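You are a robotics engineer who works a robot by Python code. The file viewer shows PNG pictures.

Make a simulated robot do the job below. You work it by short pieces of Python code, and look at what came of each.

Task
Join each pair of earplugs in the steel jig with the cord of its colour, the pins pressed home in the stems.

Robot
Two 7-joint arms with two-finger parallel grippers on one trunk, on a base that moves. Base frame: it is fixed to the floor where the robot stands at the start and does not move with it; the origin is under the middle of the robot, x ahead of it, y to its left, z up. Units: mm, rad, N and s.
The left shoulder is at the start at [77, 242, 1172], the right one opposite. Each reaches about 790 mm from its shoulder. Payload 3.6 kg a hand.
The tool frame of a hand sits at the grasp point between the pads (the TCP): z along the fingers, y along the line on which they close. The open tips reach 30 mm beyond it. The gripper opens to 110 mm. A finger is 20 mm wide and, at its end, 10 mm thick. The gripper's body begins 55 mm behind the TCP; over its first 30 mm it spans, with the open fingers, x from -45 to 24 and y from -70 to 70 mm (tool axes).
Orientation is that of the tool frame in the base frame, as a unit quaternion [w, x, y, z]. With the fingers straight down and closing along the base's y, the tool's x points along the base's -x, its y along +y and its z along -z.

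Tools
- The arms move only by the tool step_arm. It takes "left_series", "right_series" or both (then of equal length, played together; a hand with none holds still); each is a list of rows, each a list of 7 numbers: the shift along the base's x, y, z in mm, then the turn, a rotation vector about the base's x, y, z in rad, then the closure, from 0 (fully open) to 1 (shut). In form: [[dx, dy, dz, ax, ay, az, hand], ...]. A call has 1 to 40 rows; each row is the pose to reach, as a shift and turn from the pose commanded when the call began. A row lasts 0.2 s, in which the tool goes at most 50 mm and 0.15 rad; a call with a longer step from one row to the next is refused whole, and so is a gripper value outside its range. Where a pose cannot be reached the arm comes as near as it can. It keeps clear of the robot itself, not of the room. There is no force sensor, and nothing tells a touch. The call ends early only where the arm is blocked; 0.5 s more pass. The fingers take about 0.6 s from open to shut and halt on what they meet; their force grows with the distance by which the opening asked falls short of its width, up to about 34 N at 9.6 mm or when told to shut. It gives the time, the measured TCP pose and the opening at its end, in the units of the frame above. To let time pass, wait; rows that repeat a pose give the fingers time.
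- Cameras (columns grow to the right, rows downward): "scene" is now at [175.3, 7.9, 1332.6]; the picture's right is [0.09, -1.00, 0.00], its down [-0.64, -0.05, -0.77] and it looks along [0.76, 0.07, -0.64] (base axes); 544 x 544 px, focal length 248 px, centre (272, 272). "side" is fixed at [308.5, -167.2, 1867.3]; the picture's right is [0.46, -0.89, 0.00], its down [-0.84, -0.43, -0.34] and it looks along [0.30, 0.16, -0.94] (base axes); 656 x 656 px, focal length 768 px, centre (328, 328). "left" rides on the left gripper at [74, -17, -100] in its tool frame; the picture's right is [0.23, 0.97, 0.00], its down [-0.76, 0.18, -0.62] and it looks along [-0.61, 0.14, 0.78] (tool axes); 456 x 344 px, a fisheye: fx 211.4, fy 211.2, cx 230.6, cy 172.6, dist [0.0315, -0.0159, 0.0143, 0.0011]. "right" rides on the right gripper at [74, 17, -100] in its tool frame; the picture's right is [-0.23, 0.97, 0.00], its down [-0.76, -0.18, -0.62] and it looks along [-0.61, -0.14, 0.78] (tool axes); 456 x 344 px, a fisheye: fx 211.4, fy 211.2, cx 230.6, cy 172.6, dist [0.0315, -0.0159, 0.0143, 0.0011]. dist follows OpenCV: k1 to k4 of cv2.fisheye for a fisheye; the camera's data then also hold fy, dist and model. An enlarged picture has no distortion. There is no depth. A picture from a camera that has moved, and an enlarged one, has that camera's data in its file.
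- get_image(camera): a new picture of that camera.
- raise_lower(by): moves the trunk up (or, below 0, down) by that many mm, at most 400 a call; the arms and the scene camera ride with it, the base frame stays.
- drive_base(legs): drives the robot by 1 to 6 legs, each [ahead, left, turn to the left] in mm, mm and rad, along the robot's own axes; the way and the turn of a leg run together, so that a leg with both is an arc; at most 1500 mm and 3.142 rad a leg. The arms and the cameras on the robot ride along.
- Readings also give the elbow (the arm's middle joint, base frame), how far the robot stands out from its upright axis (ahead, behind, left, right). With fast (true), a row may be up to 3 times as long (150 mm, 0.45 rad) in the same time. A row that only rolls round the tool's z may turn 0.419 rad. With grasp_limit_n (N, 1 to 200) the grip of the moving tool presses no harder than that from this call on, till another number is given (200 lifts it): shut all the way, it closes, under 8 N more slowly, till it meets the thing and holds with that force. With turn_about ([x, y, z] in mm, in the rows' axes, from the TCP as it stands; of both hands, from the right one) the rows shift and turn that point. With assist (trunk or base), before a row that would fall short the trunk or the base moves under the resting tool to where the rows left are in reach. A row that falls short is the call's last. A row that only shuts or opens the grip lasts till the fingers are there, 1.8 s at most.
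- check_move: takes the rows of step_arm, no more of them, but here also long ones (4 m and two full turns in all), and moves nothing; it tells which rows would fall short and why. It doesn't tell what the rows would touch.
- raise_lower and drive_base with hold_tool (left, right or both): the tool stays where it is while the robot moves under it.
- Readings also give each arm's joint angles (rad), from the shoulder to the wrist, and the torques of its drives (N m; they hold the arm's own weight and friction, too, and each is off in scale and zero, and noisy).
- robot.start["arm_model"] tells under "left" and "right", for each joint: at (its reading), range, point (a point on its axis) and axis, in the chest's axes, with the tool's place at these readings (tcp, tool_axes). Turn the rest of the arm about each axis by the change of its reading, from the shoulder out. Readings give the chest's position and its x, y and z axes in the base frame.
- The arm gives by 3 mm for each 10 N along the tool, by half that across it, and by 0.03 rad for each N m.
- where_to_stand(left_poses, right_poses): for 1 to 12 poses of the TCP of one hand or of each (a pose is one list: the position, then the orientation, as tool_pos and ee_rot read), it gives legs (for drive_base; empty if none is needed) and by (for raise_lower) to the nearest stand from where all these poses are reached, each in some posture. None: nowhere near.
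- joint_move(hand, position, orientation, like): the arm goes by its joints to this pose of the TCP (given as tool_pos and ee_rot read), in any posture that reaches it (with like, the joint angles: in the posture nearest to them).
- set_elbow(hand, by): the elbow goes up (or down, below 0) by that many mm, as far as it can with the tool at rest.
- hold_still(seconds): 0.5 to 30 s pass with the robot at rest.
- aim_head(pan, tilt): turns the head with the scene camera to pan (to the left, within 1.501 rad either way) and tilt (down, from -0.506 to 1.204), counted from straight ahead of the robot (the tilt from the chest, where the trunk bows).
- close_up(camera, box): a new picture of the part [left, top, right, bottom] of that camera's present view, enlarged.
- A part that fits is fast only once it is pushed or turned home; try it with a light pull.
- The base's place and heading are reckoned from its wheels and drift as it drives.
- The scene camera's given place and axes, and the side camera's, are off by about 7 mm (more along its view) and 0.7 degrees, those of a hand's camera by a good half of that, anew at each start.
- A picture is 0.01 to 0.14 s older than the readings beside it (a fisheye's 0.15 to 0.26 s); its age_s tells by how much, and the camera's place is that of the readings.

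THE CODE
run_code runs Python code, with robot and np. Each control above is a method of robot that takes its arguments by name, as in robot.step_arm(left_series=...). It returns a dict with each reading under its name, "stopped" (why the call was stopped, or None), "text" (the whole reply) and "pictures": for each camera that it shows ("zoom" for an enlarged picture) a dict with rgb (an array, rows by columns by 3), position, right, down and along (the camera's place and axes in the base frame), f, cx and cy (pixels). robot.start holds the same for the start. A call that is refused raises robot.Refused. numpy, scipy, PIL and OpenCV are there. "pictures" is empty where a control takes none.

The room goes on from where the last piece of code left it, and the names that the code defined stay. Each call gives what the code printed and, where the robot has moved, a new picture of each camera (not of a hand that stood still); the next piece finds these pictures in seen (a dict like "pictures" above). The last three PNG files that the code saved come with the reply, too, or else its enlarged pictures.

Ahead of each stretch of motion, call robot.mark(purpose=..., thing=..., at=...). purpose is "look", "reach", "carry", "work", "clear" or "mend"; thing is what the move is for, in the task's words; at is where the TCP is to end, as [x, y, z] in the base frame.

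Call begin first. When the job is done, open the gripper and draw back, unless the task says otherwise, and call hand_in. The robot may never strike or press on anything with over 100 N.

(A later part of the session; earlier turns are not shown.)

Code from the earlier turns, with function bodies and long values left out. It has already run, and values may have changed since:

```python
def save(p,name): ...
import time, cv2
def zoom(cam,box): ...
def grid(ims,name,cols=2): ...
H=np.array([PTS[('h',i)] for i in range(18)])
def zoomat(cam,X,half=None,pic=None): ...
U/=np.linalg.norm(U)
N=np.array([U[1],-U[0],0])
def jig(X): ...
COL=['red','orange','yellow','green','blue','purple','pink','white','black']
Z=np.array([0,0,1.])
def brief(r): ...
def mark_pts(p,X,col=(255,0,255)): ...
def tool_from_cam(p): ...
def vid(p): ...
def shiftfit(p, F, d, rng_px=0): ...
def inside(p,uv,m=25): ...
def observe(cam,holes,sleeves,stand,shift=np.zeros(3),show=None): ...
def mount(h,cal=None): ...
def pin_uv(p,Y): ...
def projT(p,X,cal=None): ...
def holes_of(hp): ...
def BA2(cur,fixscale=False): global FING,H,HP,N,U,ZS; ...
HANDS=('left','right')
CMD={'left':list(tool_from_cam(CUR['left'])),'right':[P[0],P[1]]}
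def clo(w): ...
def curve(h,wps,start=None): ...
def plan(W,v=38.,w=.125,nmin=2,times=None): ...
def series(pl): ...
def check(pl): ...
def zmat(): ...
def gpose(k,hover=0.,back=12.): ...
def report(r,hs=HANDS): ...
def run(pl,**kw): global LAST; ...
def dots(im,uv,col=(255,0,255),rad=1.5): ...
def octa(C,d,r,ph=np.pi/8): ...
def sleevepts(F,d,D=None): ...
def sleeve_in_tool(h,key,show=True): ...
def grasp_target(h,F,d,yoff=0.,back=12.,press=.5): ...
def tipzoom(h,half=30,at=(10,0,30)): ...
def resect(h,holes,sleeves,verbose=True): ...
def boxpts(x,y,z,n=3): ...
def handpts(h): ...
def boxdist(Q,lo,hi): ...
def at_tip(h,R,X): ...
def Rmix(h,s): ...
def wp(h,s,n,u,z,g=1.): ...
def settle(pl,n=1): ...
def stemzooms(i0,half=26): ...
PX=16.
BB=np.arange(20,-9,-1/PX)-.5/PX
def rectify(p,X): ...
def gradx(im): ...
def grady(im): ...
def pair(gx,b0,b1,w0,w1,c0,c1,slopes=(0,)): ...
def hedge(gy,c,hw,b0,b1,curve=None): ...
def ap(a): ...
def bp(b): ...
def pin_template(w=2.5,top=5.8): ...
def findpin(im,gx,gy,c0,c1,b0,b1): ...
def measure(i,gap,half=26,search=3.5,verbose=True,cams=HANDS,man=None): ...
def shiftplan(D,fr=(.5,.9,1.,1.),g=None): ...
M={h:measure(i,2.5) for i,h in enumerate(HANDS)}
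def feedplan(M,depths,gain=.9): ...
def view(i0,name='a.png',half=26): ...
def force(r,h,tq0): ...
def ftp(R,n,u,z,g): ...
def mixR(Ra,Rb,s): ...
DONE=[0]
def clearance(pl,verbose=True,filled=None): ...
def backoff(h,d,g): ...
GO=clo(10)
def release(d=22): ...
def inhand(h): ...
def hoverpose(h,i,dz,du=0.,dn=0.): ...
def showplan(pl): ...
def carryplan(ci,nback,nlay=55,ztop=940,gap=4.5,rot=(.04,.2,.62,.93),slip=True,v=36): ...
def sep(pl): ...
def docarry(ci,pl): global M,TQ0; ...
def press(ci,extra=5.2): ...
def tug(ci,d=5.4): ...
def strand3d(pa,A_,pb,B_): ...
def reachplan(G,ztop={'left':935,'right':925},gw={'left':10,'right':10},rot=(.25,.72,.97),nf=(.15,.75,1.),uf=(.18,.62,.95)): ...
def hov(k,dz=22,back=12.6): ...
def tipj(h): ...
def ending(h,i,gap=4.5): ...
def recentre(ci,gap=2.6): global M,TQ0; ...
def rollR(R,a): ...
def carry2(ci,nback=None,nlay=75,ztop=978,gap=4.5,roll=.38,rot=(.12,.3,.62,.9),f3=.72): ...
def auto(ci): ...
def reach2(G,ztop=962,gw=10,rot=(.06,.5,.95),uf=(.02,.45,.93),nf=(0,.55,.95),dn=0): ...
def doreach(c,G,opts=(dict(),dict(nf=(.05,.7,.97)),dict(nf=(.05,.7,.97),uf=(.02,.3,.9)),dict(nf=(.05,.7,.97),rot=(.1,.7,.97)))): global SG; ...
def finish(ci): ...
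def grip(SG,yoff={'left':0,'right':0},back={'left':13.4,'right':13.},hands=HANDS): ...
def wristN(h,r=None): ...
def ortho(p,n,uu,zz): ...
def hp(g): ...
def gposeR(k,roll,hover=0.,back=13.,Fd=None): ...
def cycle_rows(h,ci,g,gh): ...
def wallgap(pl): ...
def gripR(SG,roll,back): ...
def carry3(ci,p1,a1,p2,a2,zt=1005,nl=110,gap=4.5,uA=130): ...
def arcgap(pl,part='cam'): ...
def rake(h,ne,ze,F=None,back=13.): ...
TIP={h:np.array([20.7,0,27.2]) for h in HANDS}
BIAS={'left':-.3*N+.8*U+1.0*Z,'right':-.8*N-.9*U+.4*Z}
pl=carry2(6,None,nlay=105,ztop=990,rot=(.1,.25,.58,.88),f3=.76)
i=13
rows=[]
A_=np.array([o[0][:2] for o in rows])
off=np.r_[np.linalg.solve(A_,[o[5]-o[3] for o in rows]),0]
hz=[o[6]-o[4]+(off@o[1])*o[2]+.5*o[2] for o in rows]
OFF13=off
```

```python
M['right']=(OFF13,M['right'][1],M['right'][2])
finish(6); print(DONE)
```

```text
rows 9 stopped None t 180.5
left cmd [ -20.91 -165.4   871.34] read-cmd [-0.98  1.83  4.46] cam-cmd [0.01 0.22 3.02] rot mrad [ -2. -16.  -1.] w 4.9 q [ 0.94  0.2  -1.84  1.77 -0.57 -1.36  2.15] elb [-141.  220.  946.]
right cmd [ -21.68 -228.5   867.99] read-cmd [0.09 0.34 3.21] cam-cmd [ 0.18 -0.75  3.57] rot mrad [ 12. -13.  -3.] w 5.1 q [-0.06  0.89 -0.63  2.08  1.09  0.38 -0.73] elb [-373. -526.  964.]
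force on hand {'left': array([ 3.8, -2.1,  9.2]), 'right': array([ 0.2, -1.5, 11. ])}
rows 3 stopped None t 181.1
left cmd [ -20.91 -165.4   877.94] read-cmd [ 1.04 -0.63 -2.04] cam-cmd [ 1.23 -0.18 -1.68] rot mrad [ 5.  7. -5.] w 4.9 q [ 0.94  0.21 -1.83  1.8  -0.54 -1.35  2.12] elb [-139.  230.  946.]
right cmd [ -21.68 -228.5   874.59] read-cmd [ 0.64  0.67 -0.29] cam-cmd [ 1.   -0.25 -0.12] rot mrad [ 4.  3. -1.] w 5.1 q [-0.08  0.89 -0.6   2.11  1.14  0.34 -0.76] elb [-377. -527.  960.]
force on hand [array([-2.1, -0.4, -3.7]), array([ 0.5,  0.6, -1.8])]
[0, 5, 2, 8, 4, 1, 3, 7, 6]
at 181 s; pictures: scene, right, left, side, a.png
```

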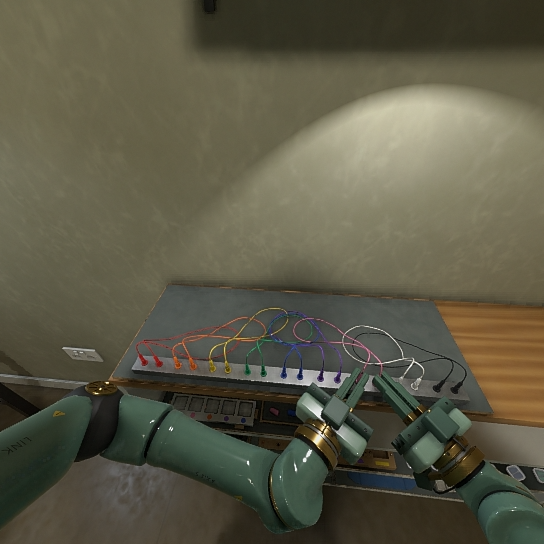

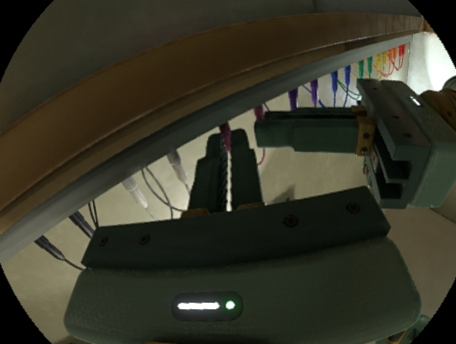

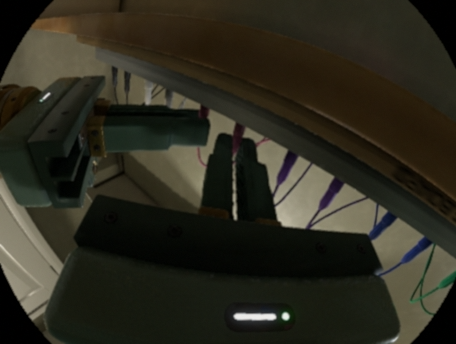

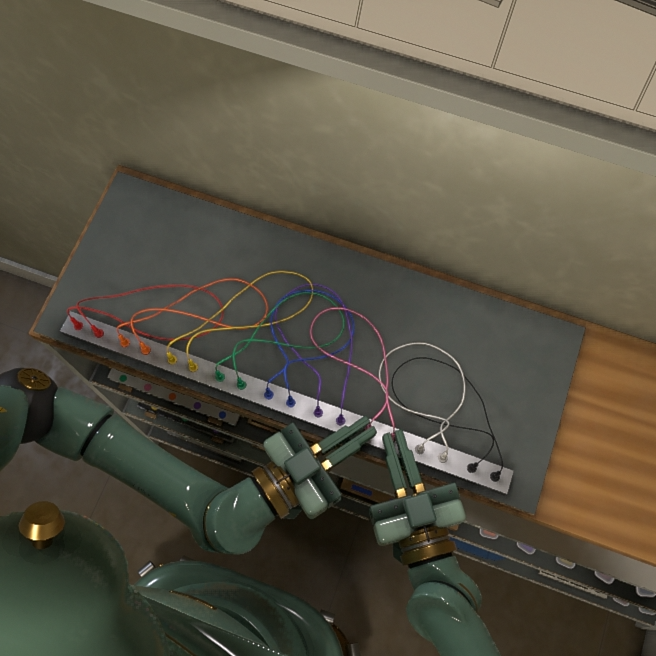

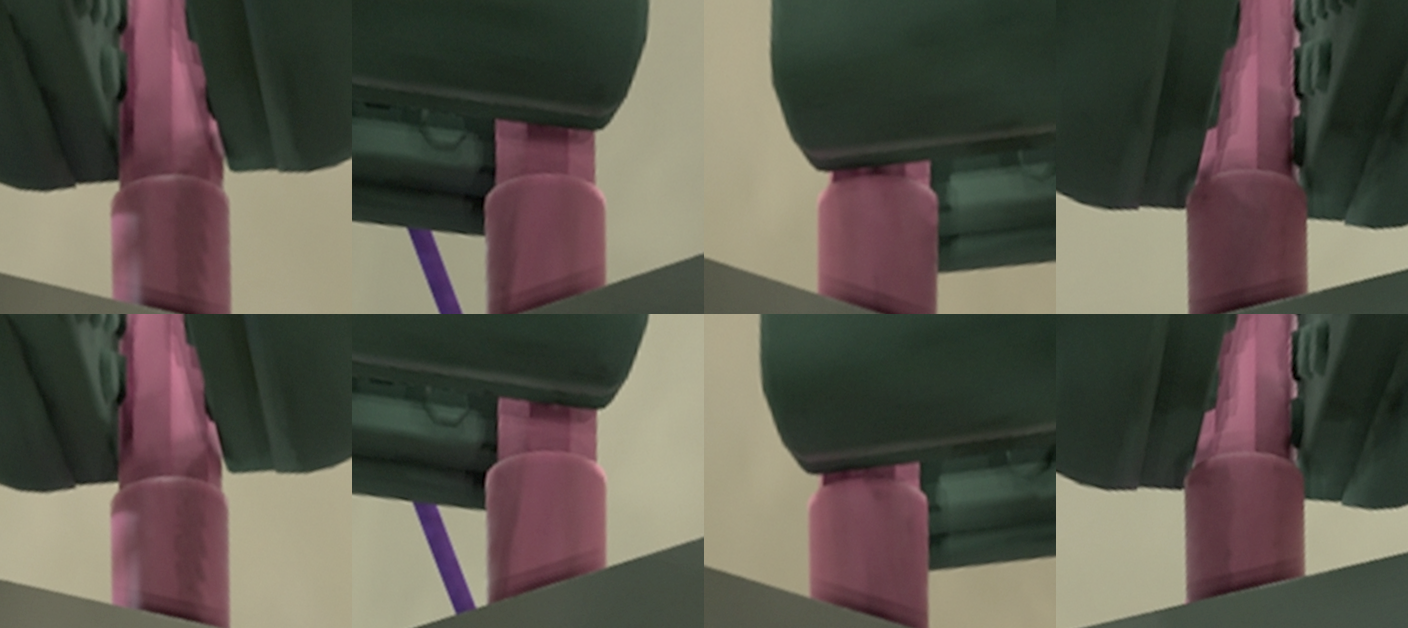

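```python
ims=[]
for i in range(18):
    cam='right' if i<8 or i>=14 else 'left'
    try:
        p=zoomat(cam,H[i]+Z*2,half=14)
        im=p['rgb'][::-1,::-1]
        im=np.clip((im/255.)**.7*290,0,255).astype(np.uint8)
        im=cv2.resize(im,(230,230),interpolation=cv2.INTER_AREA).copy()
        cv2.putText(im,str(i),(5,20),0,.7,(255,255,255),2)
        ims.append(im)
    except Exception as e: print(i,e)
grid(ims,'a.png',6)
```

```text
at 181 s; pictures: a.png
```

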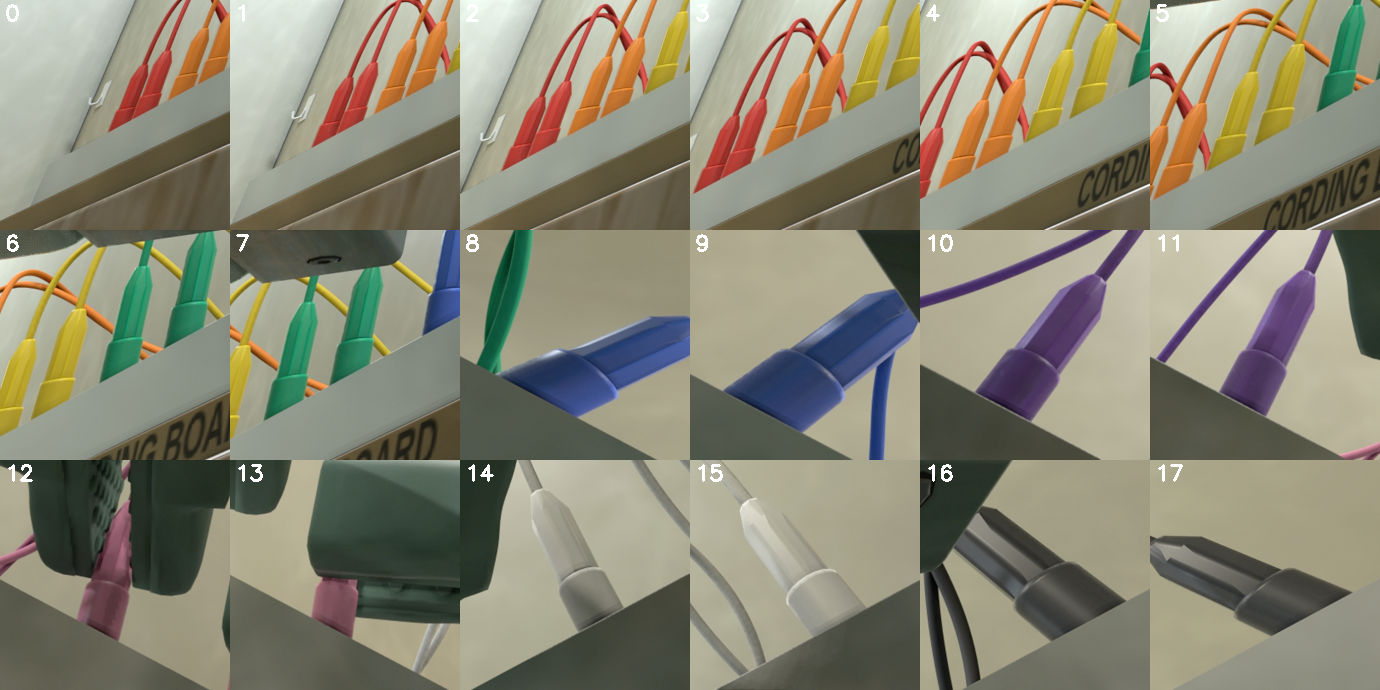

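```python
def away(h,d,up,g): R,t=CMD[h]; return R,t-R[:,2]*d+Z*up,g
for D,UP in [(110,110),(90,110),(90,140),(75,120)]:
    pl={h:[away(h,0,0,GO),away(h,6.6,0,GO),away(h,22,0,GO),away(h,.45*D,.1*UP,clo(20)),away(h,.68*D,.33*UP,clo(50)),away(h,.87*D,.65*UP,clo(85)),away(h,.97*D,.9*UP,0),away(h,D,UP,0)] for h in HANDS}
    print(D,UP,check(pl)[:300]); clearance(pl); sep(pl)
    print({h:np.round(jig(pl[h][-1][1])) for h in HANDS},{h:np.round(pl[h][-1][1]) for h in HANDS})
print({h:np.round(CMD[h][0],2) for h in HANDS})
```

```text
110 110 left hand would fall short: row 5, 6, 7, 8 (row 5: the arm would meet the robot's body; short by 18.0 mm and 0.0 rad; the last pose is in reach with the trunk moved by 100.0 mm; with assist the robot looks for a place from which the rows are in reach)
right hand would fall short: row 8 (row 8: joint
(table plugs arcs wall) {'l-fing': '37@0 4@0 0@0 263', 'l-body': '23@0 22@0 27@0 305', 'l-wrist': '63@0 88@0 90@0 369', 'l-cam': '51@0 85@0 89@0 366', 'r-fing': '34@0 1@0 0@0 264', 'r-body': '20@0 23@0 28@0 306', 'r-wrist': '62@0 88@0 91@0 370', 'r-cam': '52@0 86@0 90@0 367'}
hand gap 30 0
slack [   0.    -7.6  -25.5  -57.4  -86.8 -111.1 -123.8 -127.7]
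{'left': array([-110., -101.,  988.]), 'right': array([-111., -292.,  985.])} {'left': array([409., -53., 988.]), 'right': array([ 431., -243.,  985.])}
90 110 left hand would fall short: row 6, 7, 8 (row 6: the arm would meet the robot's body; short by 38.0 mm and 0.0 rad; the last pose is in reach with the trunk moved by 100.0 mm; with assist the robot looks for a place from which the rows are in reach)
right hand would fall short: row 8 (row 8: joint 4 
(table plugs arcs wall) {'l-fing': '37@0 4@0 0@0 263', 'l-body': '23@0 22@0 27@0 305', 'l-wrist': '63@0 88@0 90@0 369', 'l-cam': '51@0 85@0 89@0 366', 'r-fing': '34@0 1@0 0@0 264', 'r-body': '20@0 23@0 28@0 306', 'r-wrist': '62@0 88@0 91@0 370', 'r-cam': '52@0 86@0 90@0 367'}
hand gap 30 0
slack [   0.    -7.6  -25.5  -47.   -71.   -90.9 -101.3 -104.4]
{'left': array([ -94., -113.,  988.]), 'right': array([ -95., -281.,  985.])} {'left': array([427., -63., 988.]), 'right': array([ 446., -229.,  985.])}
90 140 left hand would fall short: row 5, 6, 7, 8 (row 5: the arm would meet the robot's body; short by 13.0 mm and 0.0 rad; the last pose is in reach with the trunk moved by 150.0 mm; with assist the robot looks for a place from which the rows are in reach)
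right hand would fall short: row 7, 8 (row 7: jo
(table plugs arcs wall) {'l-fing': '37@0 4@0 0@0 263', 'l-body': '23@0 22@0 27@0 305', 'l-wrist': '63@0 88@0 90@0 369', 'l-cam': '51@0 85@0 89@0 366', 'r-fing': '34@0 1@0 0@0 264', 'r-body': '20@0 23@0 28@0 306', 'r-wrist': '62@0 88@0 91@0 370', 'r-cam': '52@0 86@0 90@0 367'}
hand gap 30 0
slack [   0.    -7.6  -25.5  -47.   -71.   -90.9 -101.3 -104.4]
{'left': array([ -94., -113., 1018.]), 'right': array([ -95., -281., 1015.])} {'left': array([ 427.,  -63., 1018.]), 'right': array([ 446., -229., 1015.])}
75 120 left hand would fall short: row 6, 7, 8 (row 6: the arm would meet the robot's body; short by 41.0 mm and 0.0 rad; the last pose is in reach with the trunk moved by 100.0 mm; with assist the robot looks for a place from which the rows are in reach)
right hand would fall short: row 7, 8 (row 7: joint
(table plugs arcs wall) {'l-fing': '37@0 4@0 0@0 263', 'l-body': '23@0 22@0 27@0 305', 'l-wrist': '63@0 88@0 90@0 369', 'l-cam': '51@0 85@0 89@0 366', 'r-fing': '34@0 1@0 0@0 264', 'r-body': '20@0 23@0 28@0 306', 'r-wrist': '62@0 88@0 91@0 370', 'r-cam': '52@0 86@0 90@0 367'}
hand gap 30 0
slack [  0.   -7.6 -25.5 -39.1 -59.1 -75.7 -84.4 -87. ]
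{'left': array([ -82., -122.,  998.]), 'right': array([ -83., -272.,  995.])} {'left': array([440., -70., 998.]), 'right': array([ 457., -219.,  995.])}
{'left': array([[-0.  ,  0.48,  0.88],
       [ 0.  ,  0.88, -0.48],
       [-1.  , -0.  , -0.  ]]), 'right': array([[-0.  , -0.67,  0.74],
       [ 0.  ,  0.74,  0.67],
       [-1.  ,  0.  ,  0.  ]])}
at 181 s; pictures: scene, side
```

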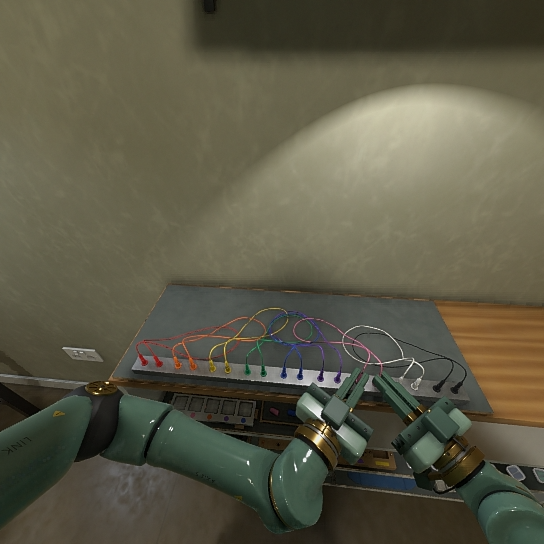

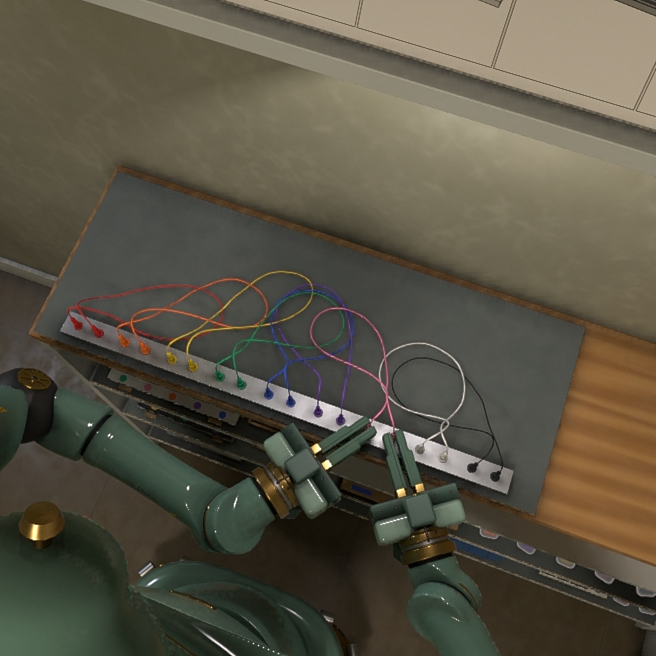

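```python
def away2(h,d,out,up,g,bk=0):
    R,t=CMD[h]; s=1 if h=='left' else -1
    return R,t-R[:,2]*d+Z*up+U*s*out-N*bk,g
CANDS={}
for D,OUT,UP in [(60,120,110),(60,160,120),(50,120,110),(70,150,110),(70,100,90)]:
    pl={h:[away2(h,0,0,0,GO),away2(h,6.6,0,0,GO),away2(h,22,0,0,GO),away2(h,22+.55*(D-22),.06*OUT,.1*UP,GO),away2(h,22+.85*(D-22),.22*OUT,.3*UP,clo(25)),away2(h,D,.45*OUT,.55*UP,clo(55)),away2(h,D,.7*OUT,.78*UP,clo(90)),away2(h,D,.9*OUT,.93*UP,0),away2(h,D,OUT,UP,0)] for h in HANDS}
    CANDS[D,OUT,UP]=pl
    print(D,OUT,UP,check(pl)[:420]); clearance(pl)
    print({h:np.round(jig(pl[h][-1][1])) for h in HANDS})
```

```text
60 120 110 every row is in reach
(table plugs arcs wall) {'l-fing': '37@0 4@0 0@0 263', 'l-body': '23@0 22@0 27@0 305', 'l-wrist': '63@0 88@0 90@0 369', 'l-cam': '51@0 85@0 89@0 366', 'r-fing': '34@0 1@0 0@0 264', 'r-body': '20@0 23@0 28@0 306', 'r-wrist': '62@0 88@0 91@0 370', 'r-cam': '52@0 86@0 90@0 367'}
hand gap 30 0
{'left': array([-70., -11., 988.]), 'right': array([ -71., -383.,  985.])}
60 160 120 left hand would fall short: row 8, 9 (row 8: joint 4 at its end (1 is at the shoulder); short by 18.0 mm and 0.0 rad; the last pose is in reach with the trunk moved by 50.0 mm; with assist the robot looks for a place from which the rows are in reach)
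(table plugs arcs wall) {'l-fing': '37@0 4@0 0@0 263', 'l-body': '23@0 22@0 27@0 305', 'l-wrist': '63@0 88@0 90@0 369', 'l-cam': '51@0 85@0 89@0 366', 'r-fing': '34@0 1@0 0@0 264', 'r-body': '20@0 23@0 28@0 306', 'r-wrist': '62@0 88@0 91@0 370', 'r-cam': '52@0 86@0 90@0 367'}
hand gap 30 0
{'left': array([-70.,  29., 998.]), 'right': array([ -71., -423.,  995.])}
50 120 110 every row is in reach
(table plugs arcs wall) {'l-fing': '37@0 4@0 0@0 263', 'l-body': '23@0 22@0 27@0 305', 'l-wrist': '63@0 88@0 90@0 369', 'l-cam': '51@0 85@0 89@0 366', 'r-fing': '34@0 1@0 0@0 264', 'r-body': '20@0 23@0 28@0 306', 'r-wrist': '62@0 88@0 91@0 370', 'r-cam': '52@0 86@0 90@0 367'}
hand gap 30 0
{'left': array([-62., -16., 988.]), 'right': array([ -62., -378.,  985.])}
70 150 110 left hand would fall short: row 8, 9 (row 8: joint 4 at its end (1 is at the shoulder); short by 12.0 mm and 0.0 rad; the last pose is in reach with the trunk moved by 50.0 mm; with assist the robot looks for a place from which the rows are in reach)
(table plugs arcs wall) {'l-fing': '37@0 4@0 0@0 263', 'l-body': '23@0 22@0 27@0 305', 'l-wrist': '63@0 88@0 90@0 369', 'l-cam': '51@0 85@0 89@0 366', 'r-fing': '34@0 1@0 0@0 264', 'r-body': '20@0 23@0 28@0 306', 'r-wrist': '62@0 88@0 91@0 370', 'r-cam': '52@0 86@0 90@0 367'}
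hand gap 30 0
{'left': array([-78.,  25., 988.]), 'right': array([ -79., -419.,  985.])}
70 100 90 every row is in reach
(table plugs arcs wall) {'l-fing': '37@0 4@0 0@0 263', 'l-body': '23@0 22@0 27@0 305', 'l-wrist': '63@0 88@0 90@0 369', 'l-cam': '51@0 85@0 89@0 366', 'r-fing': '34@0 1@0 0@0 264', 'r-body': '20@0 23@0 28@0 306', 'r-wrist': '62@0 88@0 91@0 370', 'r-cam': '52@0 86@0 90@0 367'}
hand gap 30 0
{'left': array([-78., -25., 968.]), 'right': array([ -79., -369.,  965.])}
at 181 s; pictures: scene, side
```

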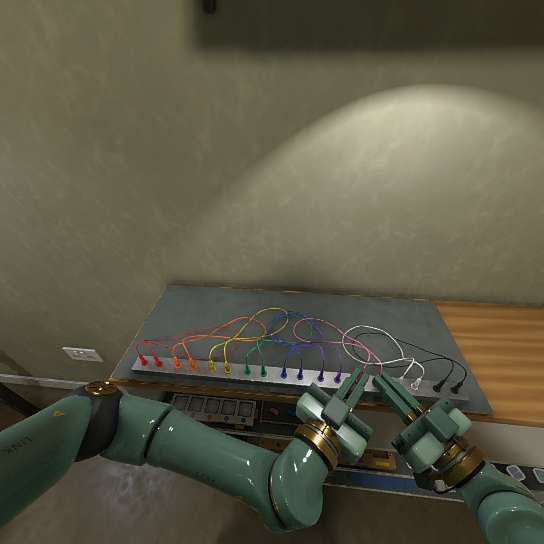

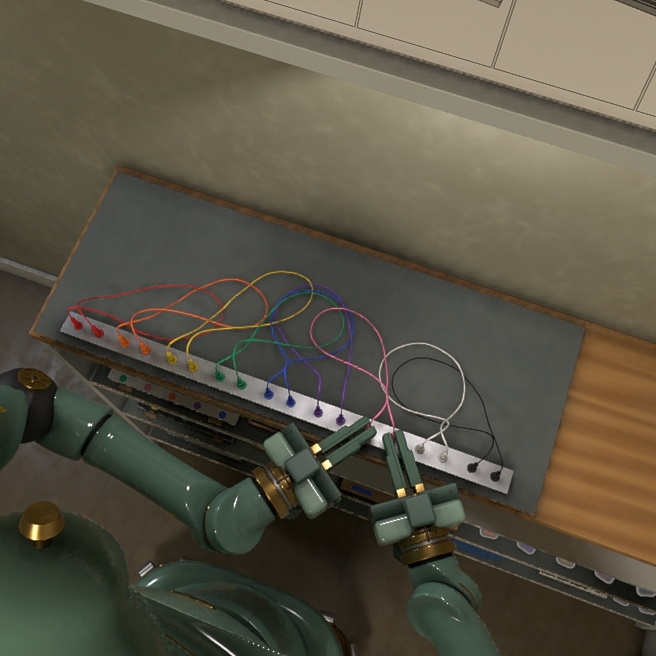

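```python
pl=CANDS[60,120,110]
for k in (3,5,8): clearance({h:pl[h][k:] for h in HANDS})
robot.mark(purpose='clear',thing='let go of the joined pink cord and draw both hands back',at=[float(a) for a in pl['left'][-1][1]])
r=run(pl)
save(zoom('side',[40,180,560,540]),'b.png')
```

```text
(table plugs arcs wall) {'l-fing': '48@0 22@0 19@0 298', 'l-body': '43@0 57@0 61@0 340', 'l-wrist': '99@0 124@0 125@0 404', 'l-cam': '86@0 118@0 122@0 401', 'r-fing': '45@0 20@0 20@0 299', 'r-body': '41@0 58@0 62@0 341', 'r-wrist': '99@0 124@0 126@0 405', 'r-cam': '87@0 119@0 123@0 402'}
hand gap 94 0
(table plugs arcs wall) {'l-fing': '98@0 71@0 33@0 312', 'l-body': '93@0 88@0 75@0 354', 'l-wrist': '135@0 148@0 139@0 418', 'l-cam': '101@0 132@0 136@2 415', 'r-fing': '95@0 68@0 34@0 312', 'r-body': '90@0 93@0 83@0 355', 'r-wrist': '134@0 159@0 154@0 419', 'r-cam': '101@0 133@0 137@0 416'}
hand gap 207 0
(table plugs arcs wall) {'l-fing': '147@0 118@0 55@0 312', 'l-body': '139@0 123@0 80@0 354', 'l-wrist': '165@0 171@0 146@0 418', 'l-cam': '116@0 135@0 136@0 415', 'r-fing': '144@0 116@0 53@0 312', 'r-body': '136@0 152@0 122@0 355', 'r-wrist': '163@0 201@0 190@0 419', 'r-cam': '115@0 152@0 154@0 416'}
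hand gap 339 0
rows 9 stopped None t 184.5
left cmd [-69.74 -10.54 987.94] read-cmd [ 1.96  0.12 -0.44] cam-cmd [2.9  0.49 0.16] rot mrad [ 4. -3. -1.] w 109.5 q [ 0.5   0.76 -1.3   2.5  -0.56 -1.03  1.53] elb [-266.  382.  944.]
right cmd [ -70.51 -383.36  984.59] read-cmd [-1.05 -0.36  1.71] cam-cmd [-0.3  -0.05 -0.36] rot mrad [3. 2. 1.] w 110.1 q [-0.4   1.99 -0.68  2.29  0.97  1.45 -0.69] elb [-275. -588. 1255.]
at 185 s; pictures: scene, right, left, side, b.png
```

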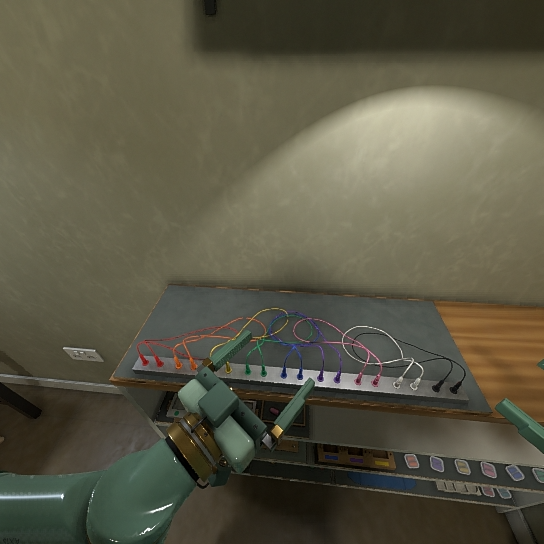

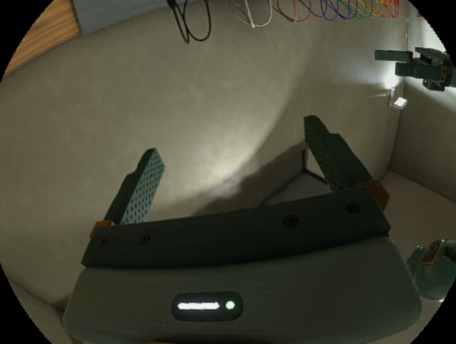

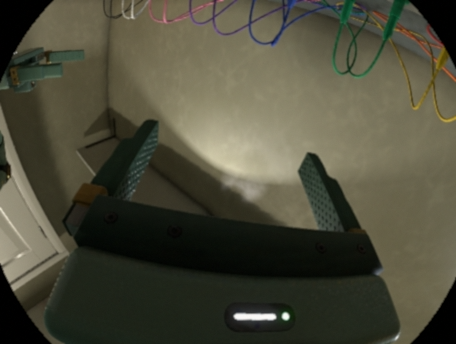

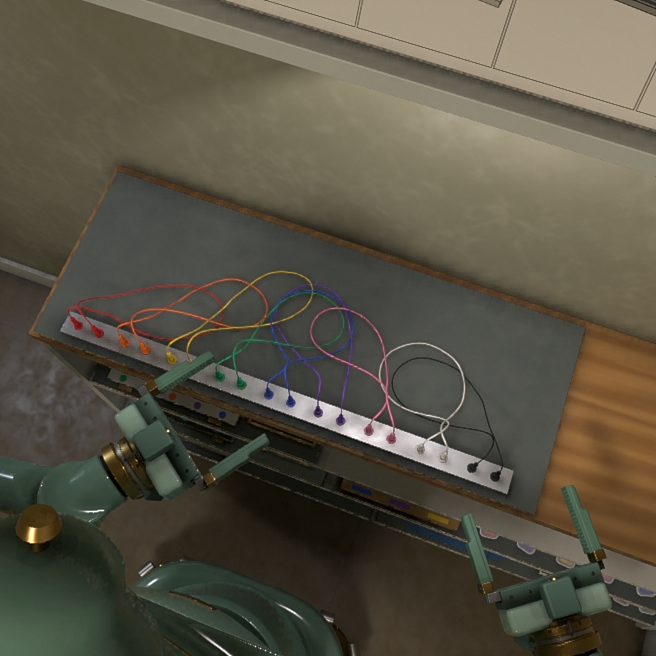

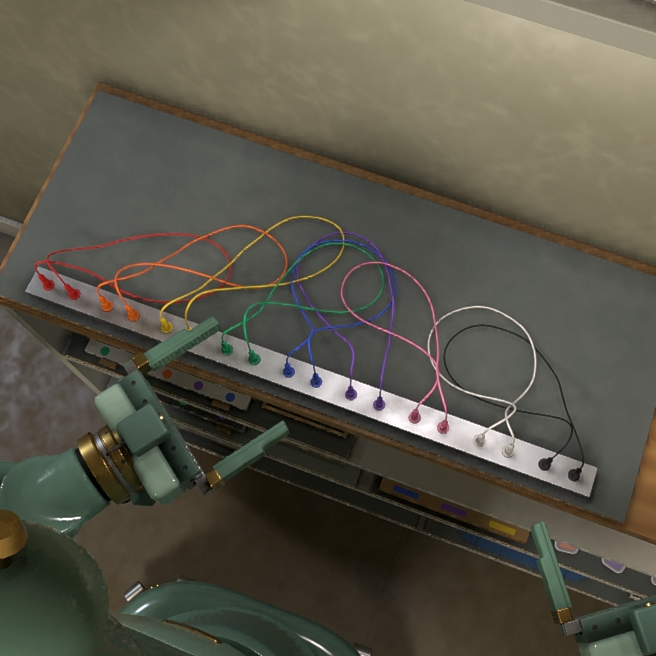

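```python
ims=[]
for c in range(9):
    p=zoomat('scene',(H[2*c]+H[2*c+1])/2+Z*3,half=22)
    im=np.clip((p['rgb']/255.)**.8*280,0,255).astype(np.uint8)
    im=cv2.resize(im,(440,440),interpolation=cv2.INTER_AREA).copy(); cv2.putText(im,COL[c],(5,24),0,.8,(255,255,255),2); ims.append(im)
grid(ims,'a.png',3)
```

```text
at 185 s; pictures: a.png
```

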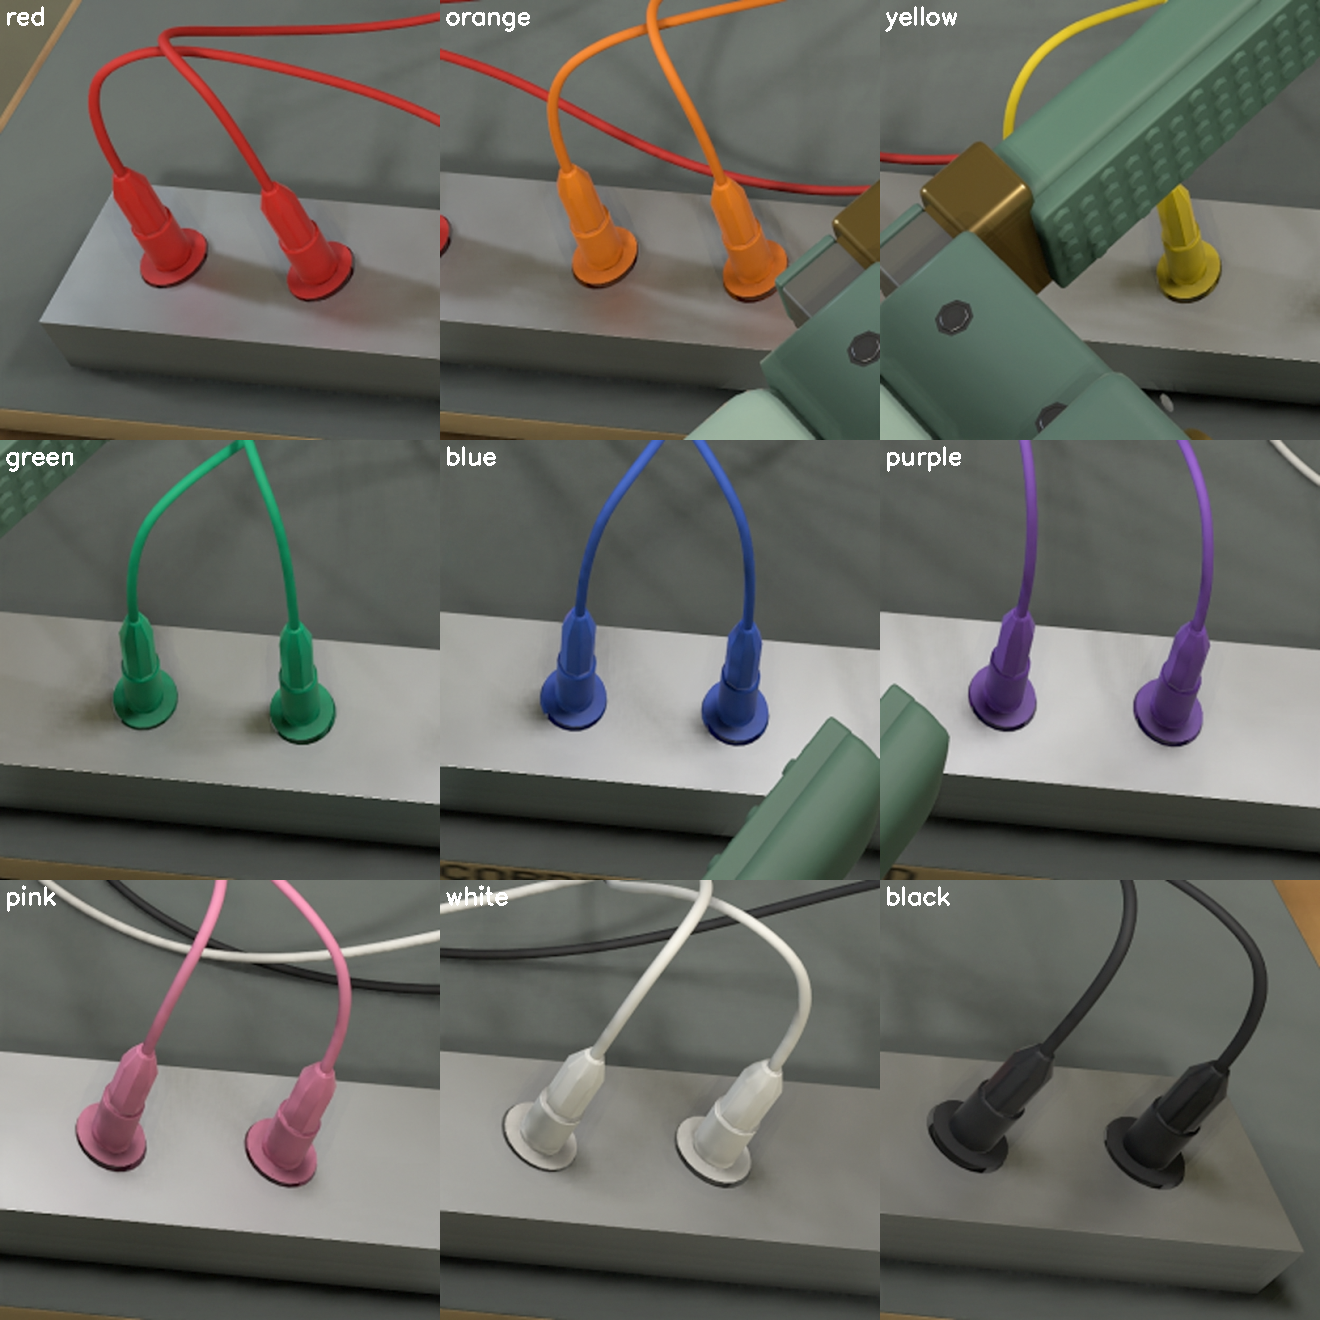

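Request:
hand_in()

```text
Handed in.
```

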